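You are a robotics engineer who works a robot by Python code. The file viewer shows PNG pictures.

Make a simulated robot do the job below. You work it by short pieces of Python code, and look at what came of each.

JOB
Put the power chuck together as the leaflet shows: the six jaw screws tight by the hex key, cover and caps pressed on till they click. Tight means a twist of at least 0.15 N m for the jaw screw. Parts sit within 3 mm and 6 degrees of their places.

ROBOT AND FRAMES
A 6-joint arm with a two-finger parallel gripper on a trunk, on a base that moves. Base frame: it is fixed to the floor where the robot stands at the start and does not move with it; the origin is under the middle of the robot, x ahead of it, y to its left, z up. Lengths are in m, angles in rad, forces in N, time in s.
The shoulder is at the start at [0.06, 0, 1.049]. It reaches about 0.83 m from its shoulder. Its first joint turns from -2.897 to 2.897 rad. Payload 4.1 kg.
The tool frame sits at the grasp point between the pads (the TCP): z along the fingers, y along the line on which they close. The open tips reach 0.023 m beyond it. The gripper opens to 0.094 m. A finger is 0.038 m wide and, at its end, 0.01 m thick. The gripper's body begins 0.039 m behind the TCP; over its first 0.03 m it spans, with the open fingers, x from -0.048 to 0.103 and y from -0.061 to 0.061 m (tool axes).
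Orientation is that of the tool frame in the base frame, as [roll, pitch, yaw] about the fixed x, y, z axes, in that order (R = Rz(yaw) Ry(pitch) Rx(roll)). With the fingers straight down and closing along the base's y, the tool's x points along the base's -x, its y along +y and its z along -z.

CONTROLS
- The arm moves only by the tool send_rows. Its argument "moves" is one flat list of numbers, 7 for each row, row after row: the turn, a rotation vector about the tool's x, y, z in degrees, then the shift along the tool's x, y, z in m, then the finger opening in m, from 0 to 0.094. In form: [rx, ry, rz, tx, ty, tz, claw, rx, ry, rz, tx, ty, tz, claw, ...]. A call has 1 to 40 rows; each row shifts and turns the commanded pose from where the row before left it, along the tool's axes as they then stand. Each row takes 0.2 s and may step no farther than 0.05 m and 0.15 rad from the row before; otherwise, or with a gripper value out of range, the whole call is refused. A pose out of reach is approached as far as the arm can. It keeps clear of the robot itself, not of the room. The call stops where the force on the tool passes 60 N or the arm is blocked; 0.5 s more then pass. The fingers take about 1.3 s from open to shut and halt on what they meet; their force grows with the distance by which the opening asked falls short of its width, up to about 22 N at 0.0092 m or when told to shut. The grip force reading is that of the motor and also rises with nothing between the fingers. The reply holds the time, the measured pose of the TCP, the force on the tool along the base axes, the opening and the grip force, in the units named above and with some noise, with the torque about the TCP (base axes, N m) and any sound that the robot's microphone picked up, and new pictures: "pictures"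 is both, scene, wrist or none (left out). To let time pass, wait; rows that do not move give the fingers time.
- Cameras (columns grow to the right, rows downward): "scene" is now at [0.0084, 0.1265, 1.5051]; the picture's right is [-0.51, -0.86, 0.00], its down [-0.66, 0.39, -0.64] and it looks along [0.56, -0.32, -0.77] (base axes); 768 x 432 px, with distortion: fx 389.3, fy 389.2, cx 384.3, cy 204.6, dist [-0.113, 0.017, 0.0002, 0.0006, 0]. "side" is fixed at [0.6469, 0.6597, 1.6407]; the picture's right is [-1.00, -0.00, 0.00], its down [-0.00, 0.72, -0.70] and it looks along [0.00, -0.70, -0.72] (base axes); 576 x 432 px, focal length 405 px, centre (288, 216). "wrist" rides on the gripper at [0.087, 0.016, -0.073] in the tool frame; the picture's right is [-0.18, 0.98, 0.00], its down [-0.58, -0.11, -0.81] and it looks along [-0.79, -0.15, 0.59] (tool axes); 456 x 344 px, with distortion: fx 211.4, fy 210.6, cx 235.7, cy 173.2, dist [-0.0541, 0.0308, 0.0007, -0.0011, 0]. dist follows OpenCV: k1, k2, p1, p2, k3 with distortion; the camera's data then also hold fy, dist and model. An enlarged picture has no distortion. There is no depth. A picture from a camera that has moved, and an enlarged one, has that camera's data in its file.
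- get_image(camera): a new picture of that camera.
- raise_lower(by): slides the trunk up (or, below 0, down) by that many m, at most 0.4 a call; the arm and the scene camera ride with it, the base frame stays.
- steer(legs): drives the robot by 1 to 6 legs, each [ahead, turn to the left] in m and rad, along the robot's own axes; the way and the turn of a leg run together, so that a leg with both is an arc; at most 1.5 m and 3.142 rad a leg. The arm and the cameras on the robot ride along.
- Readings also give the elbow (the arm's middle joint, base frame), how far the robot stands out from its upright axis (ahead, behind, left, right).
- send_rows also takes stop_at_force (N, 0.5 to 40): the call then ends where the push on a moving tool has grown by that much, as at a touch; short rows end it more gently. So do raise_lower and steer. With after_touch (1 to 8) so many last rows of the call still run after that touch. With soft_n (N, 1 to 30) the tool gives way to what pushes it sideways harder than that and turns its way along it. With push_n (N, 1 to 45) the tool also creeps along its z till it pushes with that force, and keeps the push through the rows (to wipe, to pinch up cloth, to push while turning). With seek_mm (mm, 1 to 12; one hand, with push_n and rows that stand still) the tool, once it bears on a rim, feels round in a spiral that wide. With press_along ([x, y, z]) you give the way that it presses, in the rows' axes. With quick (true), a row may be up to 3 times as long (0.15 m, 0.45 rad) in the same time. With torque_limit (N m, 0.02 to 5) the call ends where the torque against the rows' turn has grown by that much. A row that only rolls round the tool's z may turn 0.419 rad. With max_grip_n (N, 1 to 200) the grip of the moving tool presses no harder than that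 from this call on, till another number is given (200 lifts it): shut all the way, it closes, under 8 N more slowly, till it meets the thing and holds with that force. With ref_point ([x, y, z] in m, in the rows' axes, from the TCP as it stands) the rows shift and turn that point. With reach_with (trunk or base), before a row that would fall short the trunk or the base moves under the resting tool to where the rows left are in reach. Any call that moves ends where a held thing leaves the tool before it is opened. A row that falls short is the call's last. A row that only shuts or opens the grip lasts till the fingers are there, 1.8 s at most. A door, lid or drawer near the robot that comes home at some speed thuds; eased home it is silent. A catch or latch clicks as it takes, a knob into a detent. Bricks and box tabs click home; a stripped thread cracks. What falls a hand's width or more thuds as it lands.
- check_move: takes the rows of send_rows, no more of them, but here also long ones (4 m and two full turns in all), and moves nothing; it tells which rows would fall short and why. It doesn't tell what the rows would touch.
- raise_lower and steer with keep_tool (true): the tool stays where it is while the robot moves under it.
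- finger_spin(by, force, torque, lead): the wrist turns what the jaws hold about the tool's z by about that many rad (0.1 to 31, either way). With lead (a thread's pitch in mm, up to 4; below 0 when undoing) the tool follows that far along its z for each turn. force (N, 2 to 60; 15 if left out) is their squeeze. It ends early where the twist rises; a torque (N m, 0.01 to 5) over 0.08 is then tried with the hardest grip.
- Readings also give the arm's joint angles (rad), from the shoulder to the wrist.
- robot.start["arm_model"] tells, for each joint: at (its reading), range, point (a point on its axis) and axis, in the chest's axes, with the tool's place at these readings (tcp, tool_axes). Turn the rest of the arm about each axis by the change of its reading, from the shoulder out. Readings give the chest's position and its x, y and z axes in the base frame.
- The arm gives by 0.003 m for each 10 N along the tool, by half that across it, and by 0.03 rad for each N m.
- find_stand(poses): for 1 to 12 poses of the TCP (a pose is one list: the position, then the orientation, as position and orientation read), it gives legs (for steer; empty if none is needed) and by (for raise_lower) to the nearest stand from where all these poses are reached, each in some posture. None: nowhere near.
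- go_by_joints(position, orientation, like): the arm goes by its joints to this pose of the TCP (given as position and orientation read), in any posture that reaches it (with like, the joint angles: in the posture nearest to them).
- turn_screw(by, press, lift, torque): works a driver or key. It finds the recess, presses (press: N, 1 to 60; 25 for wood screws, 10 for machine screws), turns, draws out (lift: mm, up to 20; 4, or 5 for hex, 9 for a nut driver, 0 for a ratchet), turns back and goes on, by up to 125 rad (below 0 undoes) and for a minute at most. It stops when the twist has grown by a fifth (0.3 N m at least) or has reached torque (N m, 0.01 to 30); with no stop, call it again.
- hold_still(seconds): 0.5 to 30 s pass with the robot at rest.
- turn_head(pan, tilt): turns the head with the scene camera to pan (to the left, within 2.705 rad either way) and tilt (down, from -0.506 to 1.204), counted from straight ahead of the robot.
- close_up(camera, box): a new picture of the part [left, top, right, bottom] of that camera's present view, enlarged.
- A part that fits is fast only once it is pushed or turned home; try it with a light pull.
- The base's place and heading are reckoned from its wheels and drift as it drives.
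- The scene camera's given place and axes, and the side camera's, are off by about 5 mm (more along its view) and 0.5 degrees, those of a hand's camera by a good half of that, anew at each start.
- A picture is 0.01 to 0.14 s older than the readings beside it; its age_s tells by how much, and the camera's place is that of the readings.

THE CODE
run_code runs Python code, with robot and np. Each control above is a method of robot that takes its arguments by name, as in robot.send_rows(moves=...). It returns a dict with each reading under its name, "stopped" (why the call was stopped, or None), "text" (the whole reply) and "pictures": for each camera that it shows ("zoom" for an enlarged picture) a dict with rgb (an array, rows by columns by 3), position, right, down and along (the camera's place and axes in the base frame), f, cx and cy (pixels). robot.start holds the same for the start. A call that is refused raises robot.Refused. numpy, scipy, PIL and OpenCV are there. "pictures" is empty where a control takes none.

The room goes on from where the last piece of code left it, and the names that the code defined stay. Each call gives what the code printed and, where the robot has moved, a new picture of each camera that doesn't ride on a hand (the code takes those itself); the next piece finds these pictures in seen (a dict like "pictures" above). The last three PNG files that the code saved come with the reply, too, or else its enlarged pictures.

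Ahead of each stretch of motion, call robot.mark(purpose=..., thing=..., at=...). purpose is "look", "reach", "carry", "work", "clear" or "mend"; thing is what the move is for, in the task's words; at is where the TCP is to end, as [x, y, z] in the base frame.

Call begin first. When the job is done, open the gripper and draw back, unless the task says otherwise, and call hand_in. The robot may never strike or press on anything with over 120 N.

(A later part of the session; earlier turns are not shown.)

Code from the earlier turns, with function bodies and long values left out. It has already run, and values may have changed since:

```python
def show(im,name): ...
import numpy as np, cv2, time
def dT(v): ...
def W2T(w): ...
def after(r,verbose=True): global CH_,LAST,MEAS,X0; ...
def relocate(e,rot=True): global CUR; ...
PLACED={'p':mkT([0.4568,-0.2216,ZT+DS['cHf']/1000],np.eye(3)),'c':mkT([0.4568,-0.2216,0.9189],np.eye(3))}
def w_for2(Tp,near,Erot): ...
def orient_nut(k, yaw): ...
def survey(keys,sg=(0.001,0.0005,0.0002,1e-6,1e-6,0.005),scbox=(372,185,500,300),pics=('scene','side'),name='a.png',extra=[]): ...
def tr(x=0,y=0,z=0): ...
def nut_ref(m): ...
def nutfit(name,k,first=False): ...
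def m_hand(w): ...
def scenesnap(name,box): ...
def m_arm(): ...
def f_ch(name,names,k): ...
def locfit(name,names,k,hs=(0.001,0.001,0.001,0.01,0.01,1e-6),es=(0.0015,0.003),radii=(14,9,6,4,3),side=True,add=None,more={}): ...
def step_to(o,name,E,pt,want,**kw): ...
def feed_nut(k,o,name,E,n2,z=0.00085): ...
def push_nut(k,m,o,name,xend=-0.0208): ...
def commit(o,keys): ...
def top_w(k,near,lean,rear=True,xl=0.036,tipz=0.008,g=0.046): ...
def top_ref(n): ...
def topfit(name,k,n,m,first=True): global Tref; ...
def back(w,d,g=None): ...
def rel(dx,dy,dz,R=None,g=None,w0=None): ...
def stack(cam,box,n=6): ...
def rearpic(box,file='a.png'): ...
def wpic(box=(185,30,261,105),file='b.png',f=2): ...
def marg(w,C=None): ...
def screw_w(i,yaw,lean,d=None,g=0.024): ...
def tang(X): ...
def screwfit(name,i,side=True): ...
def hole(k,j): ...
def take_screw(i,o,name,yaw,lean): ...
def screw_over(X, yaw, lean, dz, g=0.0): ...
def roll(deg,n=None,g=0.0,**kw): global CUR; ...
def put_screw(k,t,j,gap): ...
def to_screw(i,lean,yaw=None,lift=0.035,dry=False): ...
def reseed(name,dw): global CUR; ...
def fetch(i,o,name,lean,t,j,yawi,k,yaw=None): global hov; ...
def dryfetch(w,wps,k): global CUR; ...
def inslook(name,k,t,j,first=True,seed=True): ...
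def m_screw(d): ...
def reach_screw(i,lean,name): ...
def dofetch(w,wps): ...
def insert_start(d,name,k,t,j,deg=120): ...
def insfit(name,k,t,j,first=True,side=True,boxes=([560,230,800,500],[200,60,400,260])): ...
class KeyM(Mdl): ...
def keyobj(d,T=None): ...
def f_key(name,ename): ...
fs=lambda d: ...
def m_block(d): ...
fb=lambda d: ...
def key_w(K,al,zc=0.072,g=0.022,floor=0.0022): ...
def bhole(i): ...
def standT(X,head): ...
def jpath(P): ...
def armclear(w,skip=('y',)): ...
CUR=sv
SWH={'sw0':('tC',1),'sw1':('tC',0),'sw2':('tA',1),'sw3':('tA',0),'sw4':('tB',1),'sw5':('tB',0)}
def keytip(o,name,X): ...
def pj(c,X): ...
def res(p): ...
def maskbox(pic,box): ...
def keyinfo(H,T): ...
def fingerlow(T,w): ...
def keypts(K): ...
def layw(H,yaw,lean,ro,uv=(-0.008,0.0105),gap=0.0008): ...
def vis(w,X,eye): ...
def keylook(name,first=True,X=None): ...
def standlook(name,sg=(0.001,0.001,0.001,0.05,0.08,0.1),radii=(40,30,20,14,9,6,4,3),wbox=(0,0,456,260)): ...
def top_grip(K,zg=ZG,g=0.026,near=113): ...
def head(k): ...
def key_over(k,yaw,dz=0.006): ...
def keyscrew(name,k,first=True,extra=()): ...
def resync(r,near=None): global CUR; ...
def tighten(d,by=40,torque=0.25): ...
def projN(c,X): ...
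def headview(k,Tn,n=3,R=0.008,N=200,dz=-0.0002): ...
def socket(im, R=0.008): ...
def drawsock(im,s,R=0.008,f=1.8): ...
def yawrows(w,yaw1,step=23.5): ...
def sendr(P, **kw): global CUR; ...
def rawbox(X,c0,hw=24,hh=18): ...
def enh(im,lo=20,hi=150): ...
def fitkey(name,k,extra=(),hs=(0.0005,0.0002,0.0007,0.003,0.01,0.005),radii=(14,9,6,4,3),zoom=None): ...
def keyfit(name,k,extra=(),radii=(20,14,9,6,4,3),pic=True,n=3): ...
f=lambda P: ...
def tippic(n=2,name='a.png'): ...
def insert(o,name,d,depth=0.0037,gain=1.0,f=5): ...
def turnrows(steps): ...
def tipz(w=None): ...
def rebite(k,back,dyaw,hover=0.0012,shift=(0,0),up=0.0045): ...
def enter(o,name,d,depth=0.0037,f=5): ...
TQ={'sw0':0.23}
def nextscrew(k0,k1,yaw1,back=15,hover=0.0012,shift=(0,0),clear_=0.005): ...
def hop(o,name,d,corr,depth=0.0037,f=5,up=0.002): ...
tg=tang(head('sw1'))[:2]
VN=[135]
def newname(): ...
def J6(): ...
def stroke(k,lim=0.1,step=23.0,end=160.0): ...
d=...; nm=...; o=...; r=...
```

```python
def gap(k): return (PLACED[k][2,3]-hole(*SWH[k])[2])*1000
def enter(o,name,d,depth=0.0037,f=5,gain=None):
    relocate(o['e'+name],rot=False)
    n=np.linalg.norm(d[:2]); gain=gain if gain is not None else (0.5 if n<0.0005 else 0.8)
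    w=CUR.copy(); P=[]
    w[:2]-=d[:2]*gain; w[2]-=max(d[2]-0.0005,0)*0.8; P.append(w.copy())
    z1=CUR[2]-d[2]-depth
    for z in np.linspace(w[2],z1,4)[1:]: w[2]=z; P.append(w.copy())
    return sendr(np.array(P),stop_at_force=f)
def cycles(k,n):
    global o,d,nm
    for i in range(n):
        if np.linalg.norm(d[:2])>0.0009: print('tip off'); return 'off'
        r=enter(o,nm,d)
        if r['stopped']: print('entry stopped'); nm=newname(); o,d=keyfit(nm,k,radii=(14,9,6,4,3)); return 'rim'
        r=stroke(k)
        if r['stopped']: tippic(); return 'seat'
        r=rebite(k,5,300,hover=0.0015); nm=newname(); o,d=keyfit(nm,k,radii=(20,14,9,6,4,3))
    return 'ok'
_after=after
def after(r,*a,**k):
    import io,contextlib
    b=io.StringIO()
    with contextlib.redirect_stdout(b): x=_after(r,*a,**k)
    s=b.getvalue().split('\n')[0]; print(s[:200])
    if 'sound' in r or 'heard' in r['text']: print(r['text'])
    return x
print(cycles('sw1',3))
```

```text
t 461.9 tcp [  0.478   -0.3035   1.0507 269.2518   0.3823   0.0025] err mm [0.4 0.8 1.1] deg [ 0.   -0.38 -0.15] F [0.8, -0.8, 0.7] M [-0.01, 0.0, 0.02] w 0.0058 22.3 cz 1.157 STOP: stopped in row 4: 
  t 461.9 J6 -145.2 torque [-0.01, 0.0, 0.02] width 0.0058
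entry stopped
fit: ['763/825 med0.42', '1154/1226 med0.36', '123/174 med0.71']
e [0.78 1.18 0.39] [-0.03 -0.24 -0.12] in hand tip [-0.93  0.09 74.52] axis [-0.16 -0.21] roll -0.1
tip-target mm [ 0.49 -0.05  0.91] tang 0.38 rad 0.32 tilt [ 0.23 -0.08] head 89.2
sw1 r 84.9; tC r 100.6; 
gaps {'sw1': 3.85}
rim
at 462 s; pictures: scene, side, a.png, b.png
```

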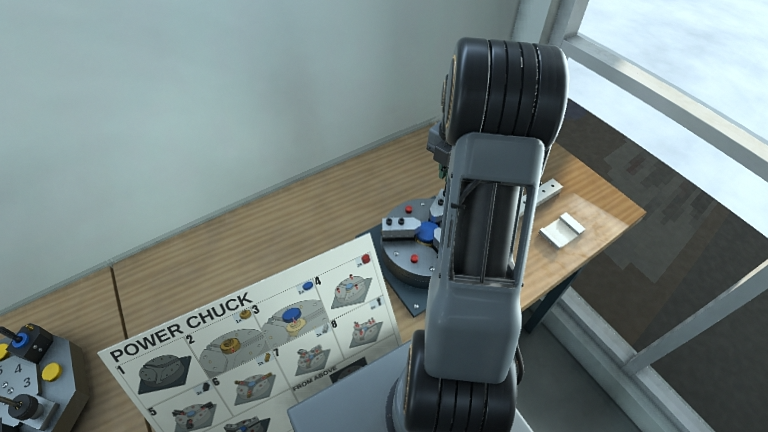

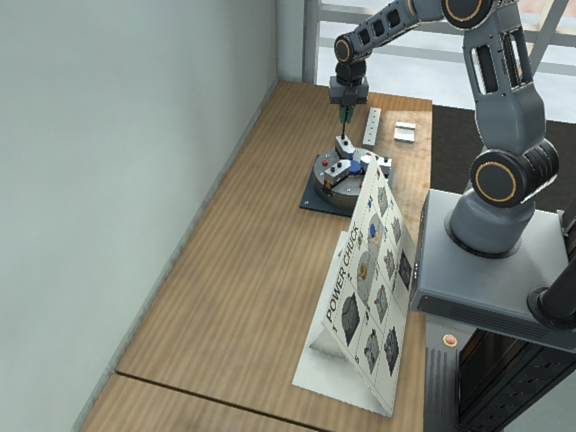

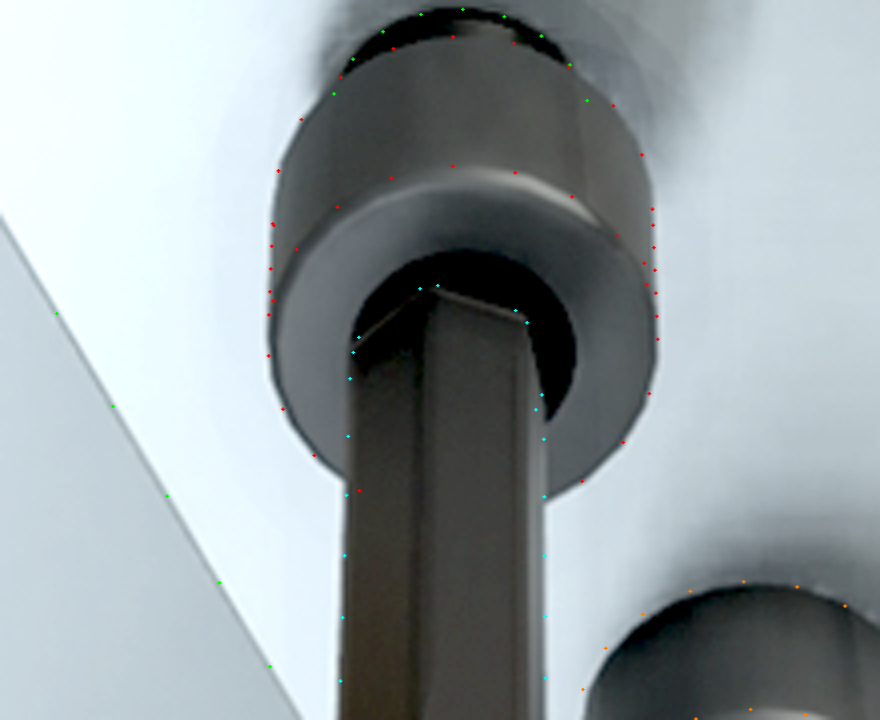

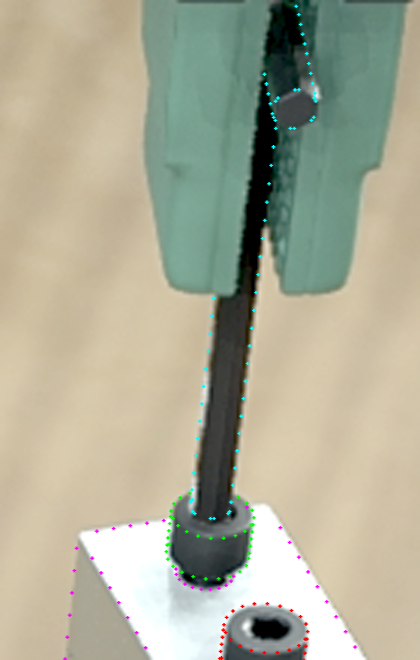

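```python
relocate(o['e'+nm],rot=False)
def seek(mm=1.5,push=5):
    r=sendr(np.array([CUR,CUR]),push_n=push,seek_mm=mm); print([l for l in r['text'].split('\n') if any(s in l for s in ('seek','felt','sank','touch','stopped'))]); return r
r=seek(); print(r['text'])
nm=newname(); o,d=keyfit(nm,'sw1',radii=(30,20,14,9,6,4,3))
```

```text
t 478.8 tcp [  0.475   -0.3054   1.0451 268.6056   0.7848   0.505 ] err mm [0.2 1.6 1.2] deg [ 0.51 -0.78  1.02] F [1.3, 2.2, 6.1] M [0.15, -0.09, 0.03] w 0.0058 21.6 cz 1.1571  
  t 478.8 J6 -145.7 torque [0.15, -0.09, 0.03] width 0.0058
['the tool went since the first touch: [-0.0016, -0.0018, -0.0051]']
t: 478.8
position: [0.477, -0.3043, 1.045]
orientation: [-3.131, 0.014, -1.594]
contact_force: [1.3, 2.2, 6.1]
mean force: [0.22, 0.24, 4.78]
torque: [0.15, -0.09, 0.03]
gripper_width: 0.0058
gripper_force: 21.6
joint angles: [0.661, 0.497, 0.0, 1.787, 0.021, 0.864, -2.543]
elbow: [0.3184, -0.0728, 1.4142]
joints allow a turn about the tool's z of: [5.585, -0.349]
the tool went since the first touch: [-0.0016, -0.0018, -0.0051]
trunk travel left (down, up): [-0.588, 0.002]
robot x, y, heading: [0.1627, 0.0956, -0.323]
stands out: [0.478, 0.258, 0.268, 0.395]
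chest position: [0.1618, 0.0933, 1.1571]
chest axes: [[0.949, -0.3153, 0.0002], [0.3153, 0.949, -0.0004], [-0.0001, 0.0004, 1.0]]
head pan, tilt: [-0.529, 0.873]
fit: ['740/806 med0.43', '1149/1216 med0.36', '128/152 med0.49']
e [-1.15 -0.19 -0.1 ] [ 0.48 -0.66  1.02] in hand tip [-0.69 -0.02 74.49] axis [-0.17 -0.17] roll -0.1
tip-target mm [-0.2  -0.5  -4.14] tang -0.45 rad 0.30 tilt [-0.32 -0.48] head 88.5
sw1 r 84.9; tC r 100.6; 
gaps {'sw1': 3.82}
at 479 s; pictures: scene, side, a.png, b.png
```

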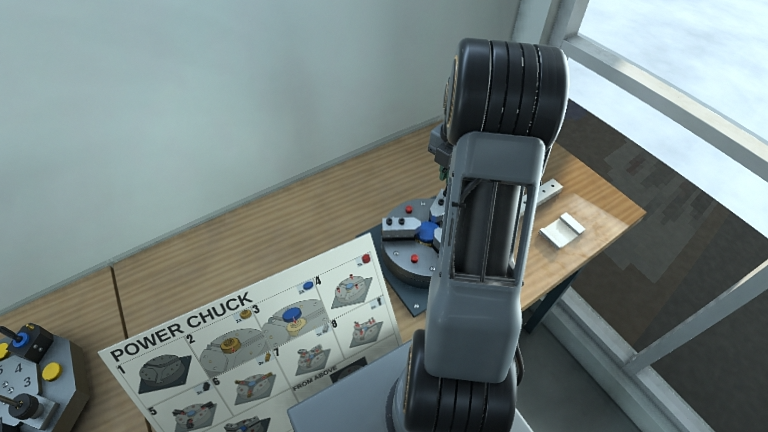

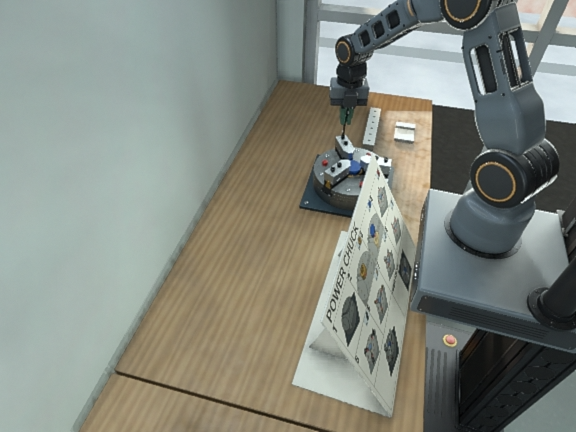

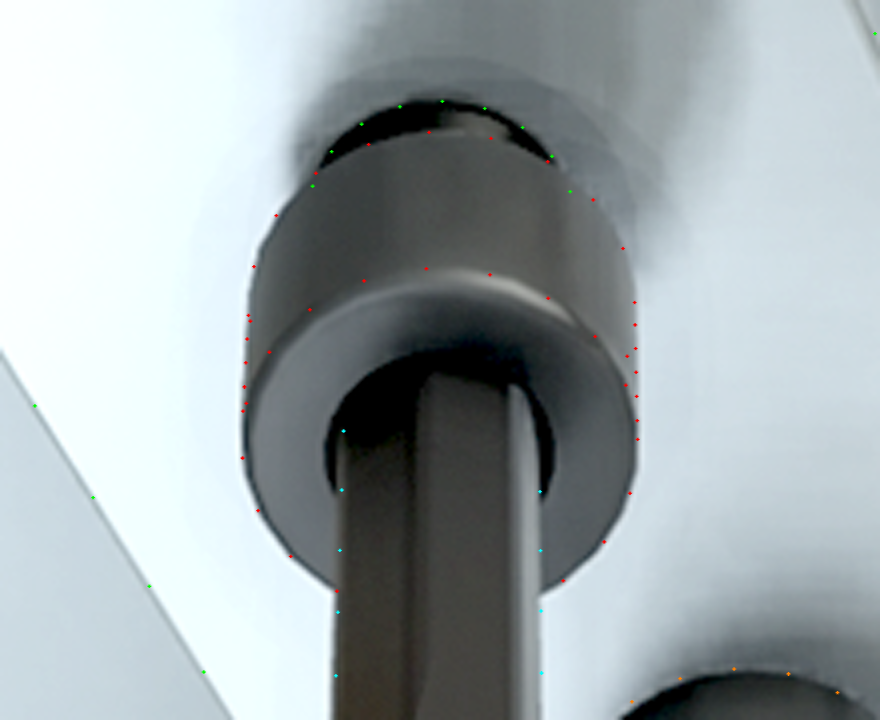

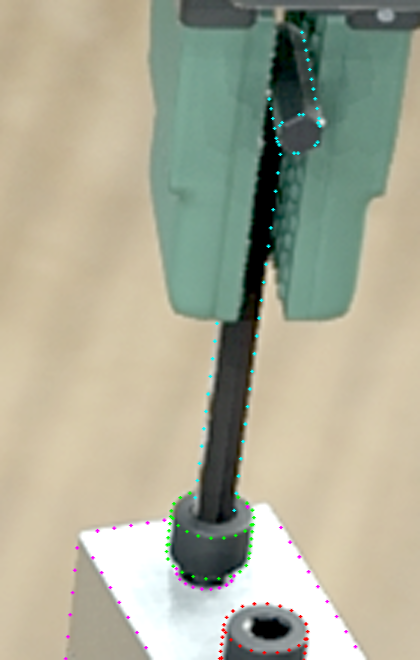

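```python
def uvec(k):
    tg=tang(head(k))[:2]; return tg,np.array([tg[1],-tg[0]])
def rebite(k,back,dyaw,hover=0.0016,shift=(0,0),up=0.005,short=0.0005):
    tg,rd=uvec(k); u=tg+rd
    w=CUR.copy(); P=[]; xy=CUR[:2]+shift
    for b in ([back] if back<=8.4 else [back/2,back/2]): w[3]+=b; P.append(w.copy())
    y1=w[3]+dyaw
    zh=CUR[2]+head(k)[2]-tipz()          # TCP height with the tip level with the head
    w[2]=zh+0.0025; P.append(w.copy())
    w[2]=zh+up; w[3]+=8; w[:2]=xy-u*(0.002+short); P.append(w.copy())
    R_=yawrows(w,y1-8,23.5); P+=list(R_); w=R_[-1].copy()
    w[3]=y1; w[2]=zh+(up+hover)/2; w[:2]=xy-u*(0.001+short); P.append(w.copy()); w[2]=zh+hover; w[:2]=xy-u*short; P.append(w.copy())
    return sendr(np.array(P))
def enter(o,name,d,k,depth=0.0037,f=5):
    relocate(o['e'+name],rot=False); tg,rd=uvec(k); u=tg+rd
    c=-d[:2]; zh=CUR[2]-d[2]; xy=CUR[:2]+c; w=CUR.copy(); P=[]
    if min(c@tg,c@rd)<-0.0002 or d[2]<0.0006:
        print('  hop',(np.array([c@tg,c@rd])*1000).round(2))
        w[:2]=xy-u*0.002; w[2]=zh+0.004; P.append(w.copy()); P.append(w.copy())
        w[:2]=xy-u*0.0008; w[2]=zh+0.002; P.append(w.copy())
    w[:2]=xy; w[2]=zh+min(0.0007,max(d[2]-0.0004,0.0005)) if not P else zh+0.0007; P.append(w.copy())
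    for z in (0.0,-0.0012,-0.0025,-depth): w[2]=zh+z; P.append(w.copy())
    return sendr(np.array(P),stop_at_force=f)
def cycles(k,n,lim=0.1):
    global o,d,nm
    for i in range(n):
        if np.linalg.norm(d[:2])>0.003: print('tip off'); return 'off'
        r=enter(o,nm,d,k)
        if r['stopped']: print('entry stopped'); nm=newname(); o,d=keyfit(nm,k,radii=(14,9,6,4,3)); return 'rim'
        r=stroke(k,lim)
        if r['stopped']: tippic(); return 'seat'
        r=rebite(k,5,300); nm=newname(); o,d=keyfit(nm,k,radii=(30,20,14,9,6,4,3))
    return 'ok'
relocate(o['e'+nm],rot=False)
r=stroke('sw1')
if not r['stopped']:
    r=rebite('sw1',5,300); nm=newname(); o,d=keyfit(nm,'sw1',radii=(30,20,14,9,6,4,3))
```

```text
t 482.0 tcp [  0.476   -0.3047   1.0433 -36.2197  -0.273    0.8509] err mm [ 1.   1.1 -0.8] deg [0.85 0.27 0.14] F [2.0, 1.0, 0.8] M [0.1, -0.16, 0.01] w 0.0058 22.3 cz 1.157  
  t 482.0 J6 159.2 torque [0.1, -0.16, 0.01] width 0.0058
  stroke 305.7 None
t 485.9 tcp [  0.4727  -0.3054   1.0483 268.8184   0.2124   0.4156] err mm [-1.6  0.3 -0.5] deg [ 0.42 -0.21  0.1 ] F [-0.9, 0.0, 0.5] M [0.02, 0.02, 0.01] w 0.0058 21.6 cz 1.1571  
  t 485.9 J6 -145.5 torque [0.02, 0.02, 0.01] width 0.0058
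fit: ['729/816 med0.45', '1163/1224 med0.35', '125/162 med0.53']
e [0.79 1.48 0.93] [ 0.35 -0.16  0.16] in hand tip [-0.6  -0.   74.71] axis [-0.08 -0.13] roll -0.1
tip-target mm [-2.57 -1.8   0.45] tang -3.14 rad 0.04 tilt [-0.22 -0.08] head 88.7
sw1 r 84.9; tC r 100.6; 
gaps {'sw1': 2.77}
at 486 s; pictures: scene, side, a.png, b.png
```

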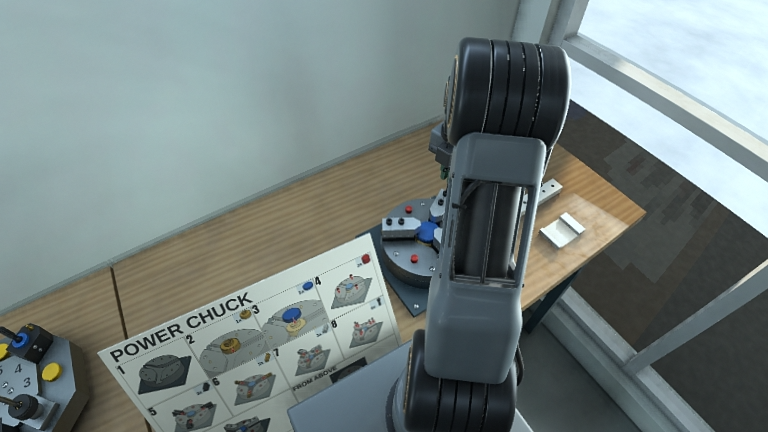

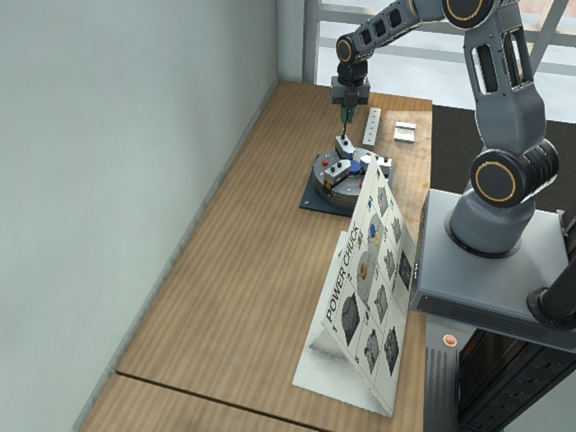

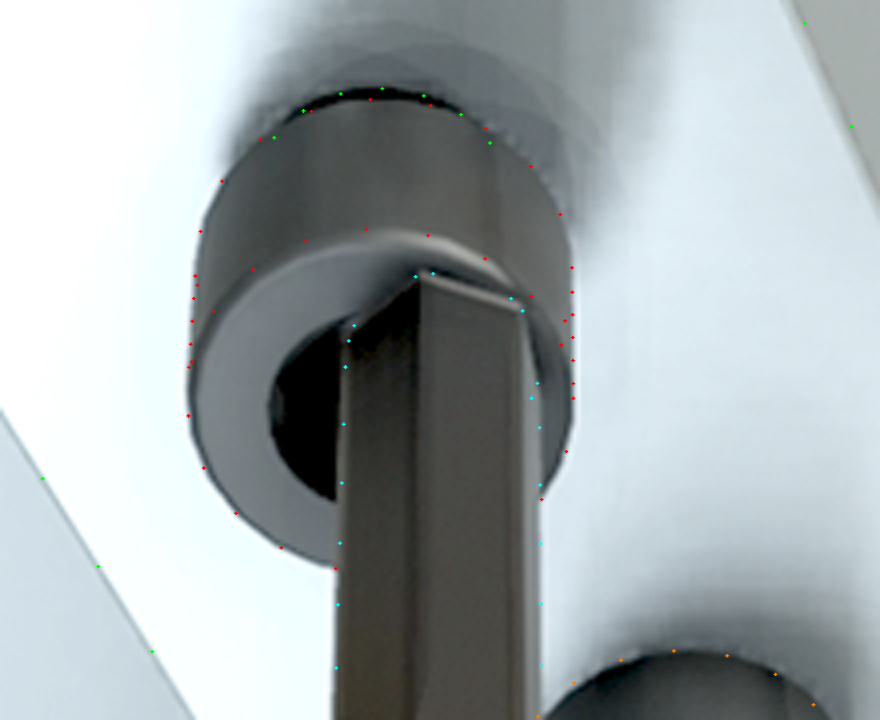

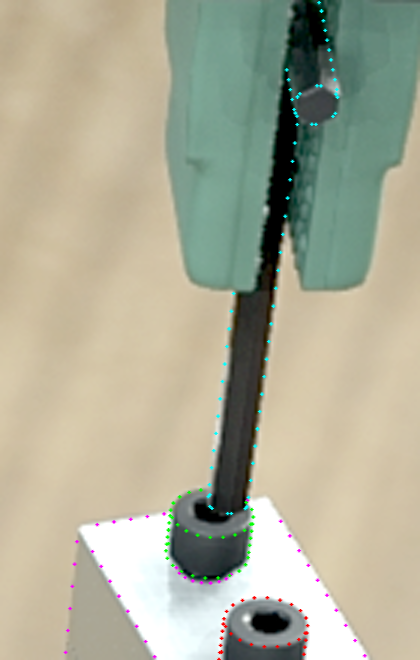

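```python
r=enter(o,nm,d,'sw1'); print(r['stopped'])
if not r['stopped']:
    r=stroke('sw1')
    if not r['stopped']: r=rebite('sw1',5,300)
nm=newname(); o,d=keyfit(nm,'sw1',radii=(30,20,14,9,6,4,3))
```

```text
hop [ 3.14 -0.04]
t 487.8 tcp [  0.4768  -0.3038   1.0448 268.5561   0.1659   0.3558] err mm [1.5 0.8 1. ] deg [ 0.36 -0.16  0.36] F [-0.6, -0.3, 0.5] M [0.01, 0.03, 0.0] w 0.0058 21.2 cz 1.157  
  t 487.8 J6 -144.9 torque [0.01, 0.03, 0.0] width 0.0058
None
t 491.0 tcp [  0.4774  -0.3043   1.0444 -35.999   -0.4      0.5766] err mm [2.  0.3 0.6] deg [0.58 0.4  0.01] F [-0.3, -0.8, -2.2] M [-0.09, 0.04, 0.0] w 0.0058 22.3 cz 1.157  
  t 491.0 J6 159.5 torque [-0.09, 0.04, 0.0] width 0.0058
  stroke 304.9 None
t 494.9 tcp [  0.4761  -0.302    1.0488 269.1385   0.337    0.5047] err mm [1.5 2.5 0.8] deg [ 0.5  -0.34 -0.12] F [0.1, 0.9, -0.2] M [0.01, 0.01, 0.0] w 0.0058 21.5 cz 1.157  
  t 494.9 J6 -145.7 torque [0.01, 0.01, 0.0] width 0.0058
fit: ['730/830 med0.45', '1152/1222 med0.35', '137/168 med0.43']
e [-0.83  0.13  0.79] [ 0.57 -0.32  0.13] in hand tip [-0.55  0.09 74.41] axis [ 0.1  -0.09] roll -0.1
tip-target mm [-1.09  1.13  1.01] tang -0.26 rad -1.55 tilt [-0.48 -0.42] head 88.8
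sw1 r 85.0; tC r 100.7; 
gaps {'sw1': 1.87}
at 495 s; pictures: scene, side, a.png, b.png
```

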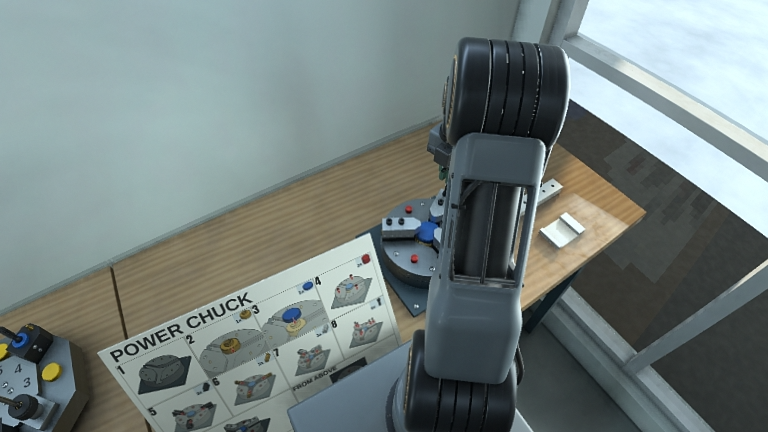

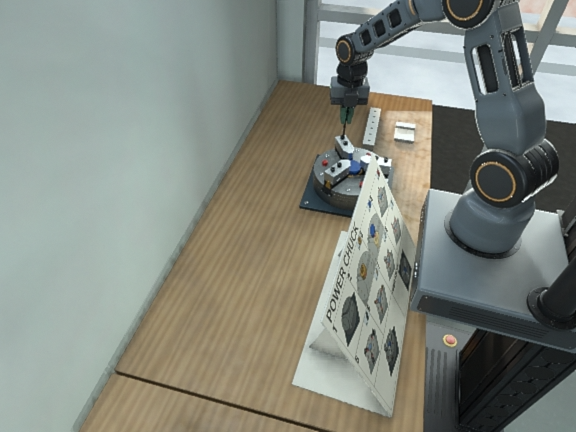

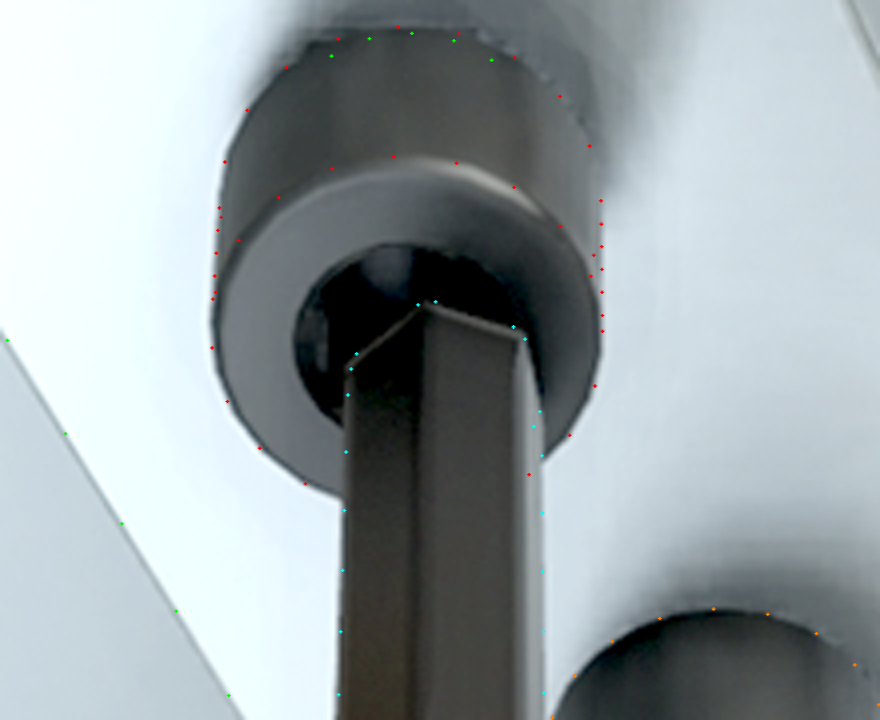

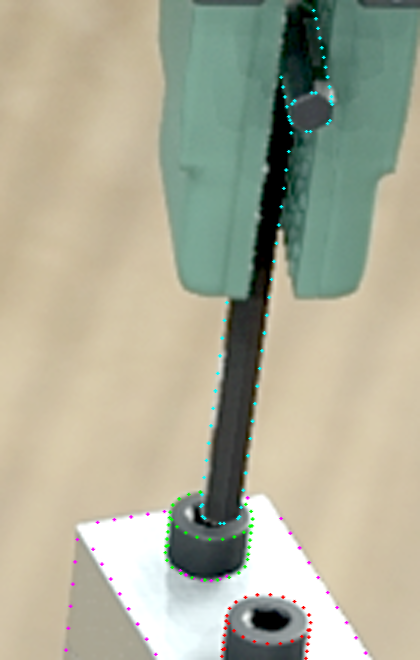

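```python
print(cycles('sw1',1))
```

```text
t 496.2 tcp [  0.4768  -0.3052   1.045  268.9975   0.296    0.6042] err mm [ 1.2 -0.4  2.5] deg [ 0.6  -0.3   0.02] F [0.2, 0.0, -0.3] M [0.0, 0.04, -0.01] w 0.0058 22.1 cz 1.157  
  t 496.2 J6 -145.5 torque [0.0, 0.04, -0.01] width 0.0058
t 499.3 tcp [  0.4778  -0.3042   1.0441 -36.4636  -0.1568   0.4543] err mm [2.2 0.6 1.6] deg [0.45 0.16 0.01] F [0.0, 0.8, 0.3] M [0.06, 0.01, 0.02] w 0.0058 21.6 cz 1.1571  
  t 499.3 J6 160.1 torque [0.06, 0.01, 0.02] width 0.0058
  stroke 305.5 None
t 503.2 tcp [  0.4763  -0.305    1.0489 268.7439   0.4105   0.4649] err mm [ 1.4 -0.3  2.1] deg [ 0.46 -0.41 -0.2 ] F [0.2, -0.3, -0.1] M [0.0, -0.04, -0.04] w 0.0058 21.5 cz 1.157  
  t 503.2 J6 -145.3 torque [0.0, -0.04, -0.04] width 0.0058
fit: ['718/815 med0.44', '1142/1216 med0.36', '142/165 med0.44']
e [ 1.17 -0.36 -0.31] [ 0.48 -0.4   0.04] in hand tip [-0.59  0.04 74.66] axis [ 0.02 -0.18] roll -0.2
tip-target mm [-0.54 -0.88  1.59] tang -0.94 rad 0.42 tilt [-0.3  -0.42] head 88.3
sw1 r 85.1; tC r 100.7; 
gaps {'sw1': 0.88}
ok
at 503 s; pictures: scene, side, a.png, b.png
```

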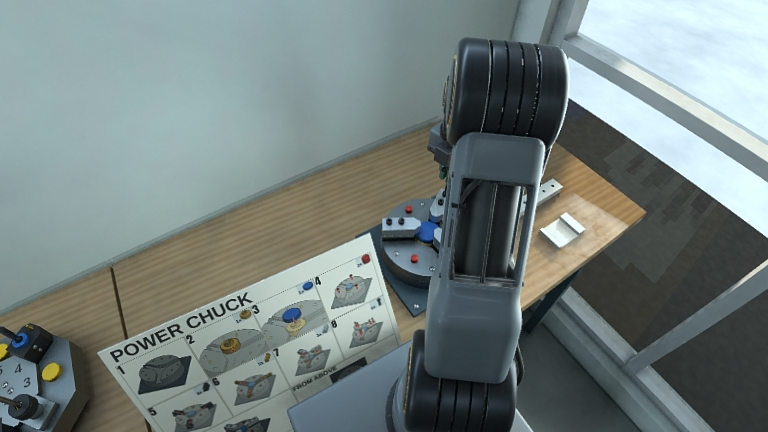

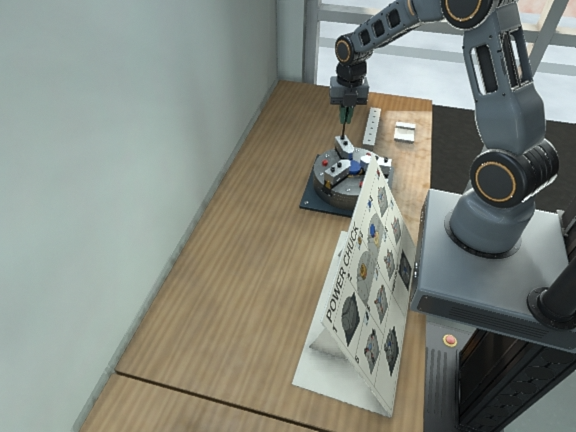

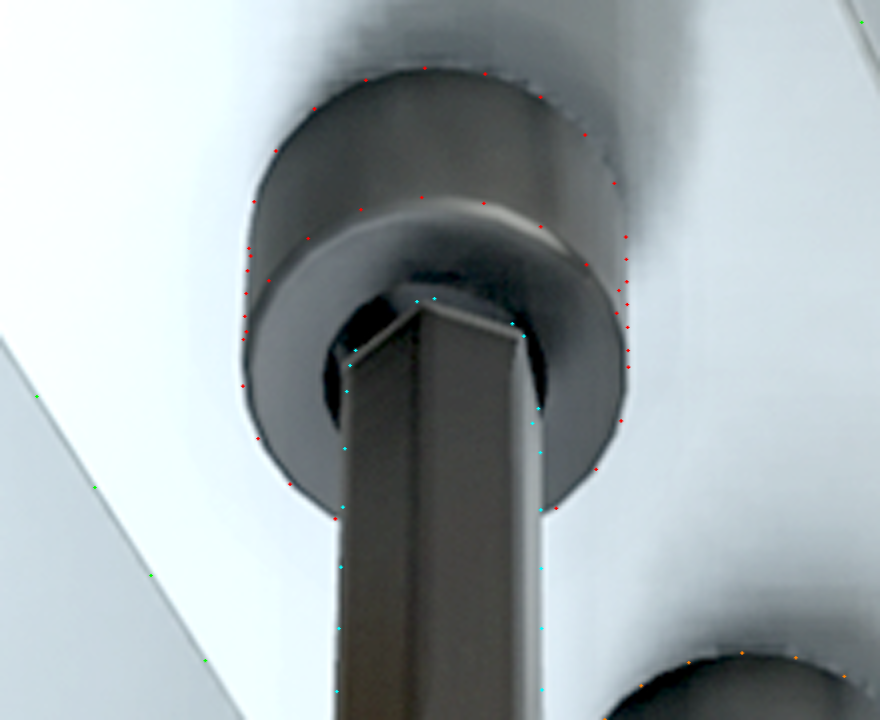

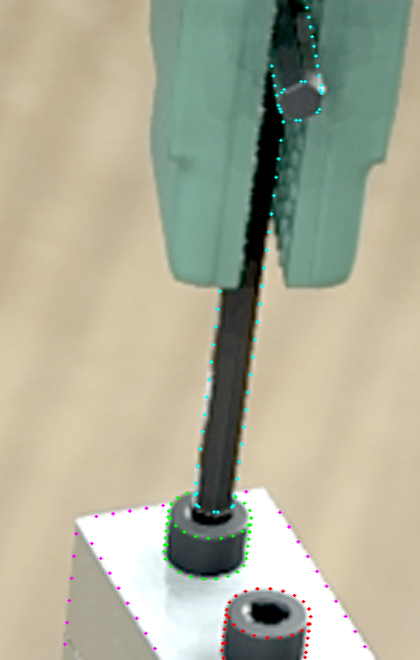

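```python
def laststroke(k,fast,lim=0.13,end=164.0):
    tot=end-J6(); fast=min(max(fast,0),tot); n=int(np.ceil(fast/23)); m=int(np.ceil((tot-fast)/11)); y0=CUR[3]
    r=sendr(turnrows([fast/max(n,1)]*n+[(tot-fast)/max(m,1)]*m),torque_limit=lim); did=y0-CUR[3]
    PLACED[k]=PLACED[k].copy(); PLACED[k][2,3]-=min(0.00125*(did-5)/360,max(PLACED[k][2,3]-hole(*SWH[k])[2]-0.00015,0))
    print('  stroke',round(did,1),r['stopped']); return r
def topup(k,first=14,goal=0.235):
    a=first
    for i in range(5):
        a=min(a,166.3-J6())
        if a<1.5: return False
        n=int(np.ceil(a/4.5)); r=sendr(turnrows([a/n]*n+[0])); T=r['torque'][2]; TQ[k]=T; print('   +%.1f deg: %.2f'%(a,T))
        if T>=0.21: return True
        a=np.clip((goal-T)/0.006,3,16)
    return False
r=enter(o,nm,d,'sw1'); print(r['stopped'])
if not r['stopped']:
    r=laststroke('sw1',160)
    if r['stopped']: print(topup('sw1'))
_=tippic()
```

```text
hop [ 0.94 -0.42]
t 505.2 tcp [  0.4753  -0.3041   1.047  268.5432   0.4374   0.5445] err mm [0.8 0.3 0.9] deg [ 0.54 -0.44 -0.29] F [-0.2, 0.2, 0.7] M [-0.01, 0.01, 0.01] w 0.0058 22.3 cz 1.157 STOP: stopped in row 7:
  t 505.2 J6 -145.0 torque [-0.01, 0.01, 0.01] width 0.0058
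stopped in row 7: the force on the tool changed by as much as was asked; the commanded pose now lies on the row's line, as far along as the tool got
at 505 s; pictures: scene, side, a.png
```

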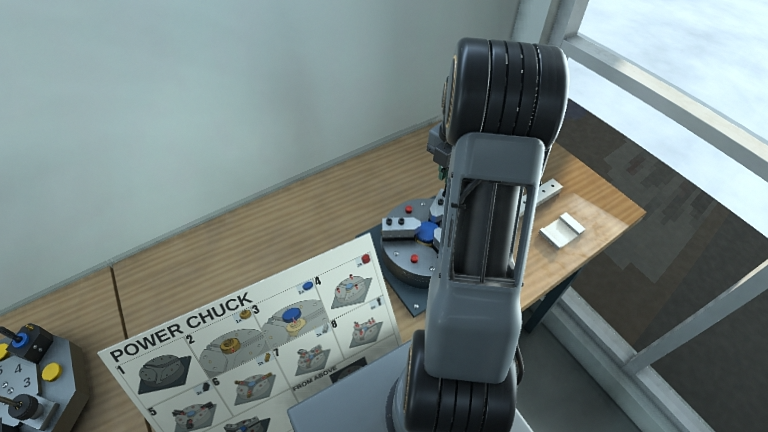

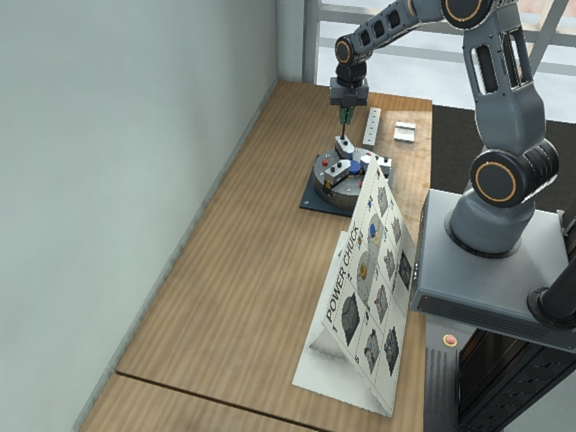

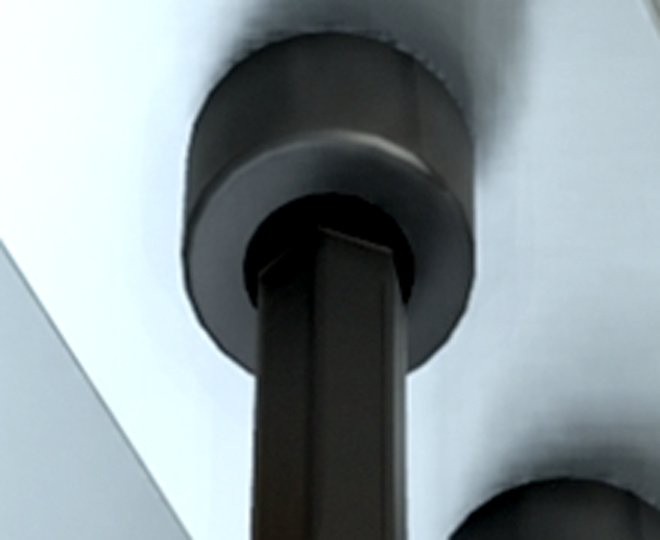

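```python
nm=newname(); o,d=keyfit(nm,'sw1',radii=(14,9,6,4,3))
```

```text
fit: ['740/816 med0.41', '1153/1215 med0.36', '143/160 med0.46']
e [-0.1  -1.18  0.39] [ 0.54 -0.39 -0.1 ] in hand tip [-0.75  0.01 74.81] axis [ 0.08 -0.23] roll -0.3
tip-target mm [-0.04  0.85  0.16] tang 0.45 rad -0.72 tilt [-0.32 -0.47] head 88.1
sw1 r 85.1; tC r 100.7; 
gaps {'sw1': 0.87}
at 505 s; pictures: a.png, b.png
```

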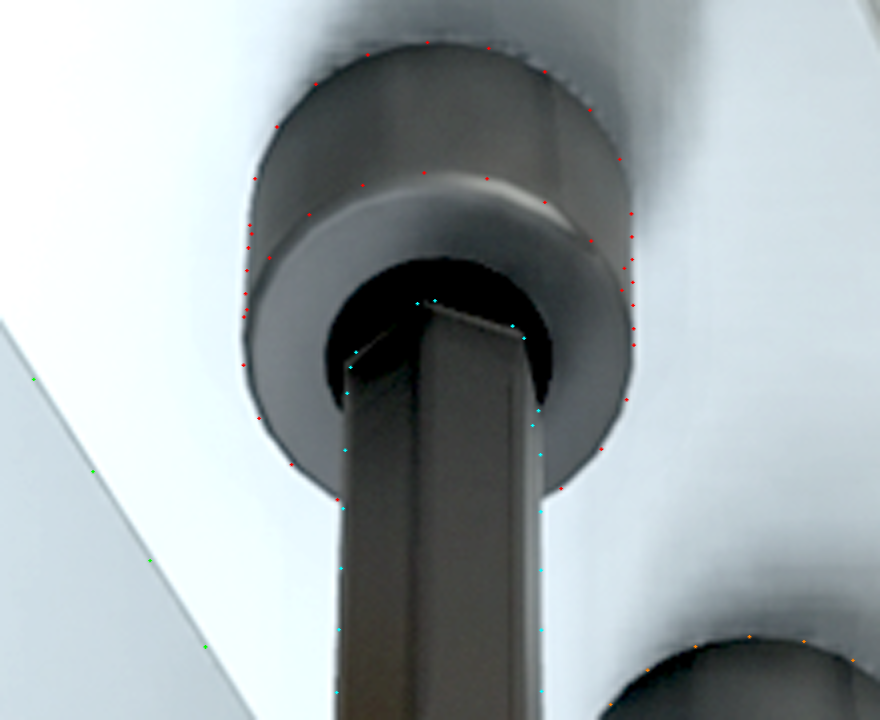

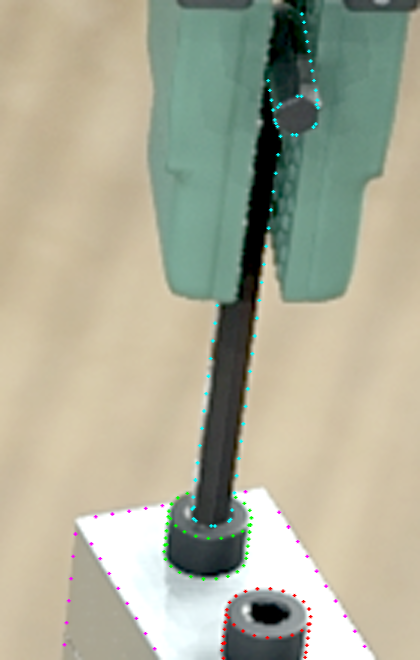

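```python
def slide(o,name,d,k,depth=0.0037,f=7,gain=1.15):
    relocate(o['e'+name],rot=False); zh=CUR[2]-d[2]; w=CUR.copy(); xy=CUR[:2].copy(); P=[]
    for a,z in ((0.5,-0.0001),(0.85,-0.0004),(gain,-0.0008),(gain,-0.0016),(1.0,-0.0027),(1.0,-depth)):
        w[:2]=xy-d[:2]*a; w[2]=zh+z; P.append(w.copy())
    return sendr(np.array(P),stop_at_force=f)
r=slide(o,nm,d,'sw1'); print(r['stopped'])
if not r['stopped']:
    r=laststroke('sw1',160)
    if r['stopped']: print(topup('sw1'))
_=tippic()
```

```text
t 506.7 tcp [  0.476   -0.3052   1.0444 268.5001   0.5965   0.3951] err mm [ 0.3 -0.1  2.5] deg [ 0.39 -0.6  -0.24] F [-0.2, 0.6, -0.4] M [-0.03, 0.0, 0.05] w 0.0058 22.1 cz 1.157  
  t 506.7 J6 -145.1 torque [-0.03, 0.0, 0.05] width 0.0058
None
t 510.8 tcp [ 0.4789 -0.3043  1.0418  3.4843 -0.4042  0.2203] err mm [ 4.  -0.4  0.4] deg [ 0.22  0.4  -0.62] F [-0.5, 0.6, -0.4] M [0.01, 0.01, 0.05] w 0.0058 21.8 cz 1.1571 STOP: stopped in row 18: 
  t 510.8 J6 120.3 torque [0.01, 0.01, 0.05] width 0.0058
  stroke 265.4 stopped in row 18: the torque grew by the amount asked; the commanded pose is now the measured one
t 512.1 tcp [  0.4782  -0.3041   1.041  -10.1035  -0.3344   0.4061] err mm [ 3.3 -0.1 -0.3] deg [ 0.41  0.33 -1.04] F [-0.5, 0.3, -3.0] M [-0.01, 0.01, 0.21] w 0.0058 22.0 cz 1.157  
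  t 512.1 J6 133.9 torque [-0.01, 0.01, 0.21] width 0.0058
   +14.0 deg: 0.21
True
at 512 s; pictures: scene, side, a.png
```

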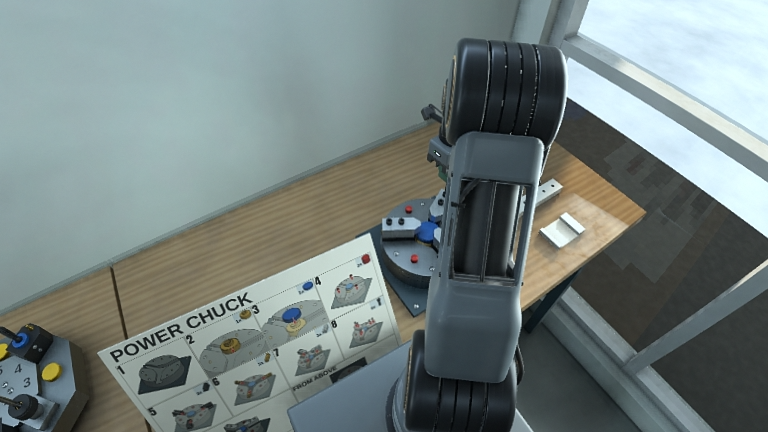

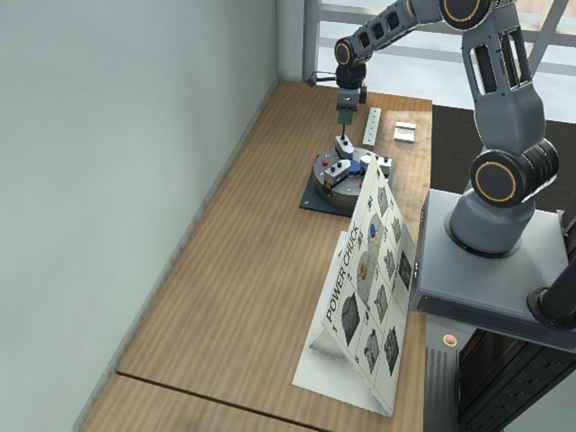

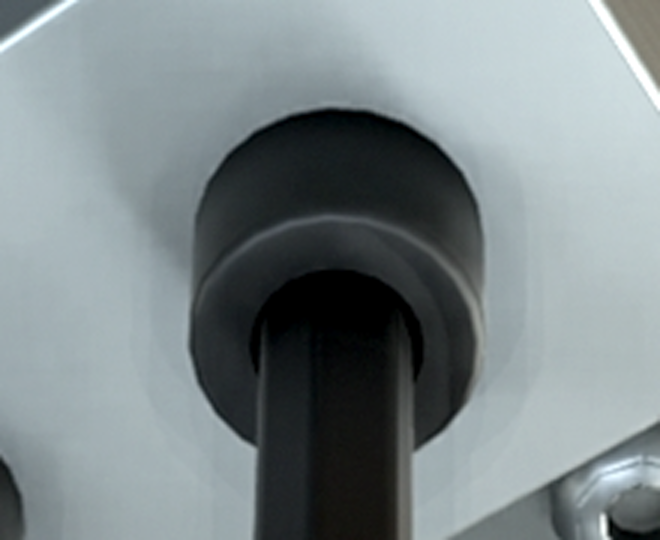

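```python
g=robot.get_image(camera='wrist'); print(g.keys())
r=sendr(turnrows([2.5,2.5,0])); TQ['sw1']=r['torque'][2]
nm=newname(); o,d=keyfit(nm,'sw1',('sw0',),radii=(30,20,14,9,6,4,3),pic=False)
LASTV=nm; Tn=W2T(CUR)@dT(o['e'+nm]); ims=[]
for k in ('sw0','sw2','sw3'):
    try:
        im=headview(k,Tn); s=socket(im); print(k,s.round(4)); ims.append(drawsock(im,s))
    except Exception as ex: print(k,ex)
show(np.hstack(ims),'a.png')
```

```text
dict_keys(['stopped', 'text', 'taken', 'pictures'])
t 512.8 tcp [  0.477   -0.3041   1.0418 -15.1051  -0.1251   0.3837] err mm [ 2.1 -0.1  0.5] deg [ 0.38  0.12 -1.03] F [-0.4, -0.4, -1.0] M [0.07, 0.03, 0.28] w 0.0058 21.5 cz 1.1571  
  t 512.8 J6 138.9 torque [0.07, 0.03, 0.28] width 0.0058
fit: ['924/1039 med0.41', '1130/1190 med0.36', '132/168 med0.68']
e [2.   0.04 0.21] [ 0.43  0.22 -1.09] in hand tip [-1.17  0.12 74.35] axis [ 0.27 -0.2 ] roll -0.3
tip-target mm [ 0.09  0.03 -3.35] tang 0.10 rad 0.02 tilt [-0.02 -0.23] head 164.7
sw1 r 85.0; tC r 100.8; sw0 r 59.0; 
gaps {'sw1': 0.1, 'sw0': 0.19}
sw0 [ 0.35    0.      0.0005 -0.0003]
sw2 [ 0.3462 42.      0.0002 -0.0004]
sw3 [ 0.3423 13.5     0.0002 -0.0006]
at 513 s; pictures: scene, side, a.png
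```

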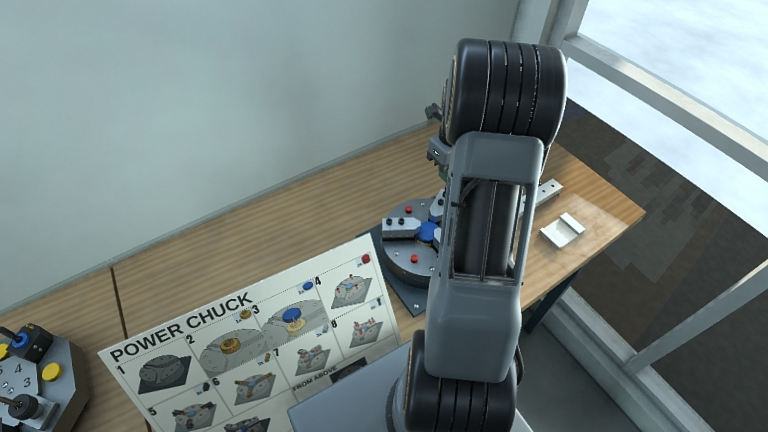

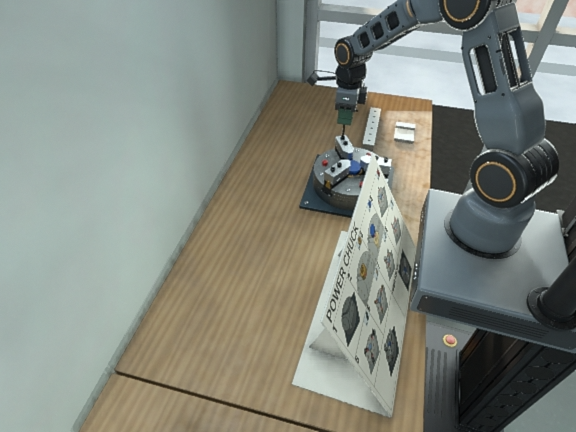

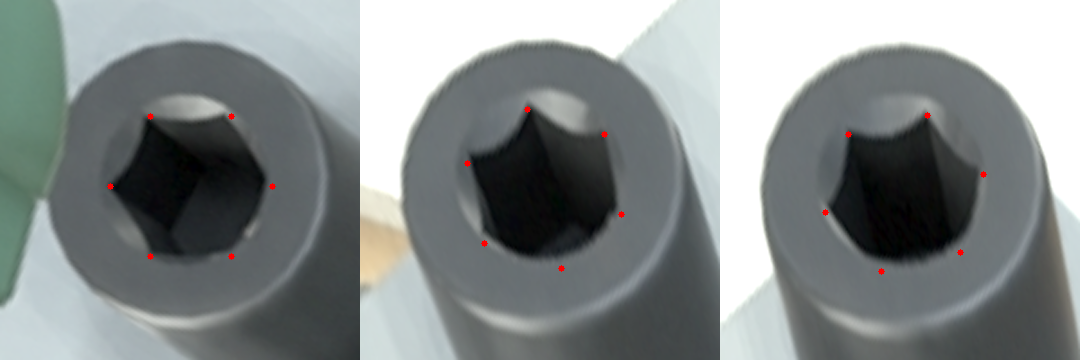

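```python
def ease(a=6.0):
    r=sendr(turnrows([-a/2,-a/2])); tot=a
    while r['torque'][2]>0.06 and tot<12: r=sendr(turnrows([-2.0])); tot+=2
    print('   eased',tot,r['torque'][2]); return r
def nextscrew(k0,k1,yaw1,hover=0.0016,shift=(0,0),clear_=0.005,short=0.0007):
    tg,rd=uvec(k1); u=tg+rd
    w=CUR.copy(); P=[]
    z0=CUR[2]+head(k0)[2]-tipz(); z1=CUR[2]+head(k1)[2]-tipz(); xy=CUR[:2]+(head(k1)-head(k0))[:2]+shift
    ztop=max([CUR[2]+head(j)[2]-tipz() for j in ('sw0','sw1','sw2','sw3','sw4','sw5') if SWH[j][0] in (SWH[k0][0],SWH[k1][0])])+clear_
    w[2]=z0+0.003; P.append(w.copy())
    dxy=xy-u*(0.002+short)-w[:2]
    n=max(3,int(np.ceil(np.linalg.norm(dxy)/0.025))+1); s=np.linspace(0,1,n+1)[1:]; s=s*s*(3-2*s); xy0=w[:2].copy()
    tot=yaw1-w[3]; st=np.clip(tot/(n+2),-8,8)
    w[2]=ztop; w[3]+=st; P.append(w.copy())
    for a in s: w[:2]=xy0+a*dxy; w[3]+=st; P.append(w.copy())
    if abs(yaw1-st-w[3])>0.01: R_=yawrows(w,yaw1-st,23.5); P+=list(R_); w=R_[-1].copy()
    w[3]=yaw1; w[2]=min((ztop+z1+hover)/2,z1+0.004); w[:2]=xy-u*(0.001+short); P.append(w.copy()); w[2]=z1+hover; w[:2]=xy-u*short; P.append(w.copy())
    robot.mark(purpose='reach',thing='jaw screw',at=list(w[:3]))
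    return sendr(np.array(P))
relocate(o['e'+nm],rot=False)
ease(6)
r=nextscrew('sw1','sw0',61.0)
nm=newname(); o,d=keyfit(nm,'sw0',('sw1',),radii=(30,20,14,9,6,4,3))
```

```text
t 513.5 tcp [ 0.4768 -0.306   1.0428 -9.8453 -0.3767  0.613 ] err mm [ 0.  -1.4  1.7] deg [ 0.61  0.38 -0.29] F [0.6, 0.4, 1.2] M [0.07, -0.05, 0.0] w 0.0058 21.9 cz 1.157  
  t 513.5 J6 133.4 torque [0.07, -0.05, 0.0] width 0.0058
   eased 6 0.0
t 515.7 tcp [ 0.4706 -0.2787  1.0479 61.5884 -0.3869 -0.0016] err mm [0.3 0.3 1.9] deg [ 0.    0.39 -0.59] F [0.2, 0.1, -0.5] M [0.02, 0.04, -0.01] w 0.0058 22.1 cz 1.157  
  t 515.7 J6 63.4 torque [0.02, 0.04, -0.01] width 0.0058
fit: ['605/666 med0.40', '1124/1178 med0.37', '121/139 med0.31']
e [ 0.25 -0.62 -0.22] [ 0.1   0.43 -0.49] in hand tip [-1.1  -0.04 74.45] axis [ 0.15 -0.17] roll -0.3
tip-target mm [-0.95 -0.18  1.76] tang -0.88 rad -0.41 tilt [-0.2  -0.21] head -118.8
sw0 r 59.1; tC r 100.7; sw1 r 85.3; 
gaps {'sw0': 0.18, 'sw1': -0.02}
at 516 s; pictures: scene, side, a.png, b.png
```

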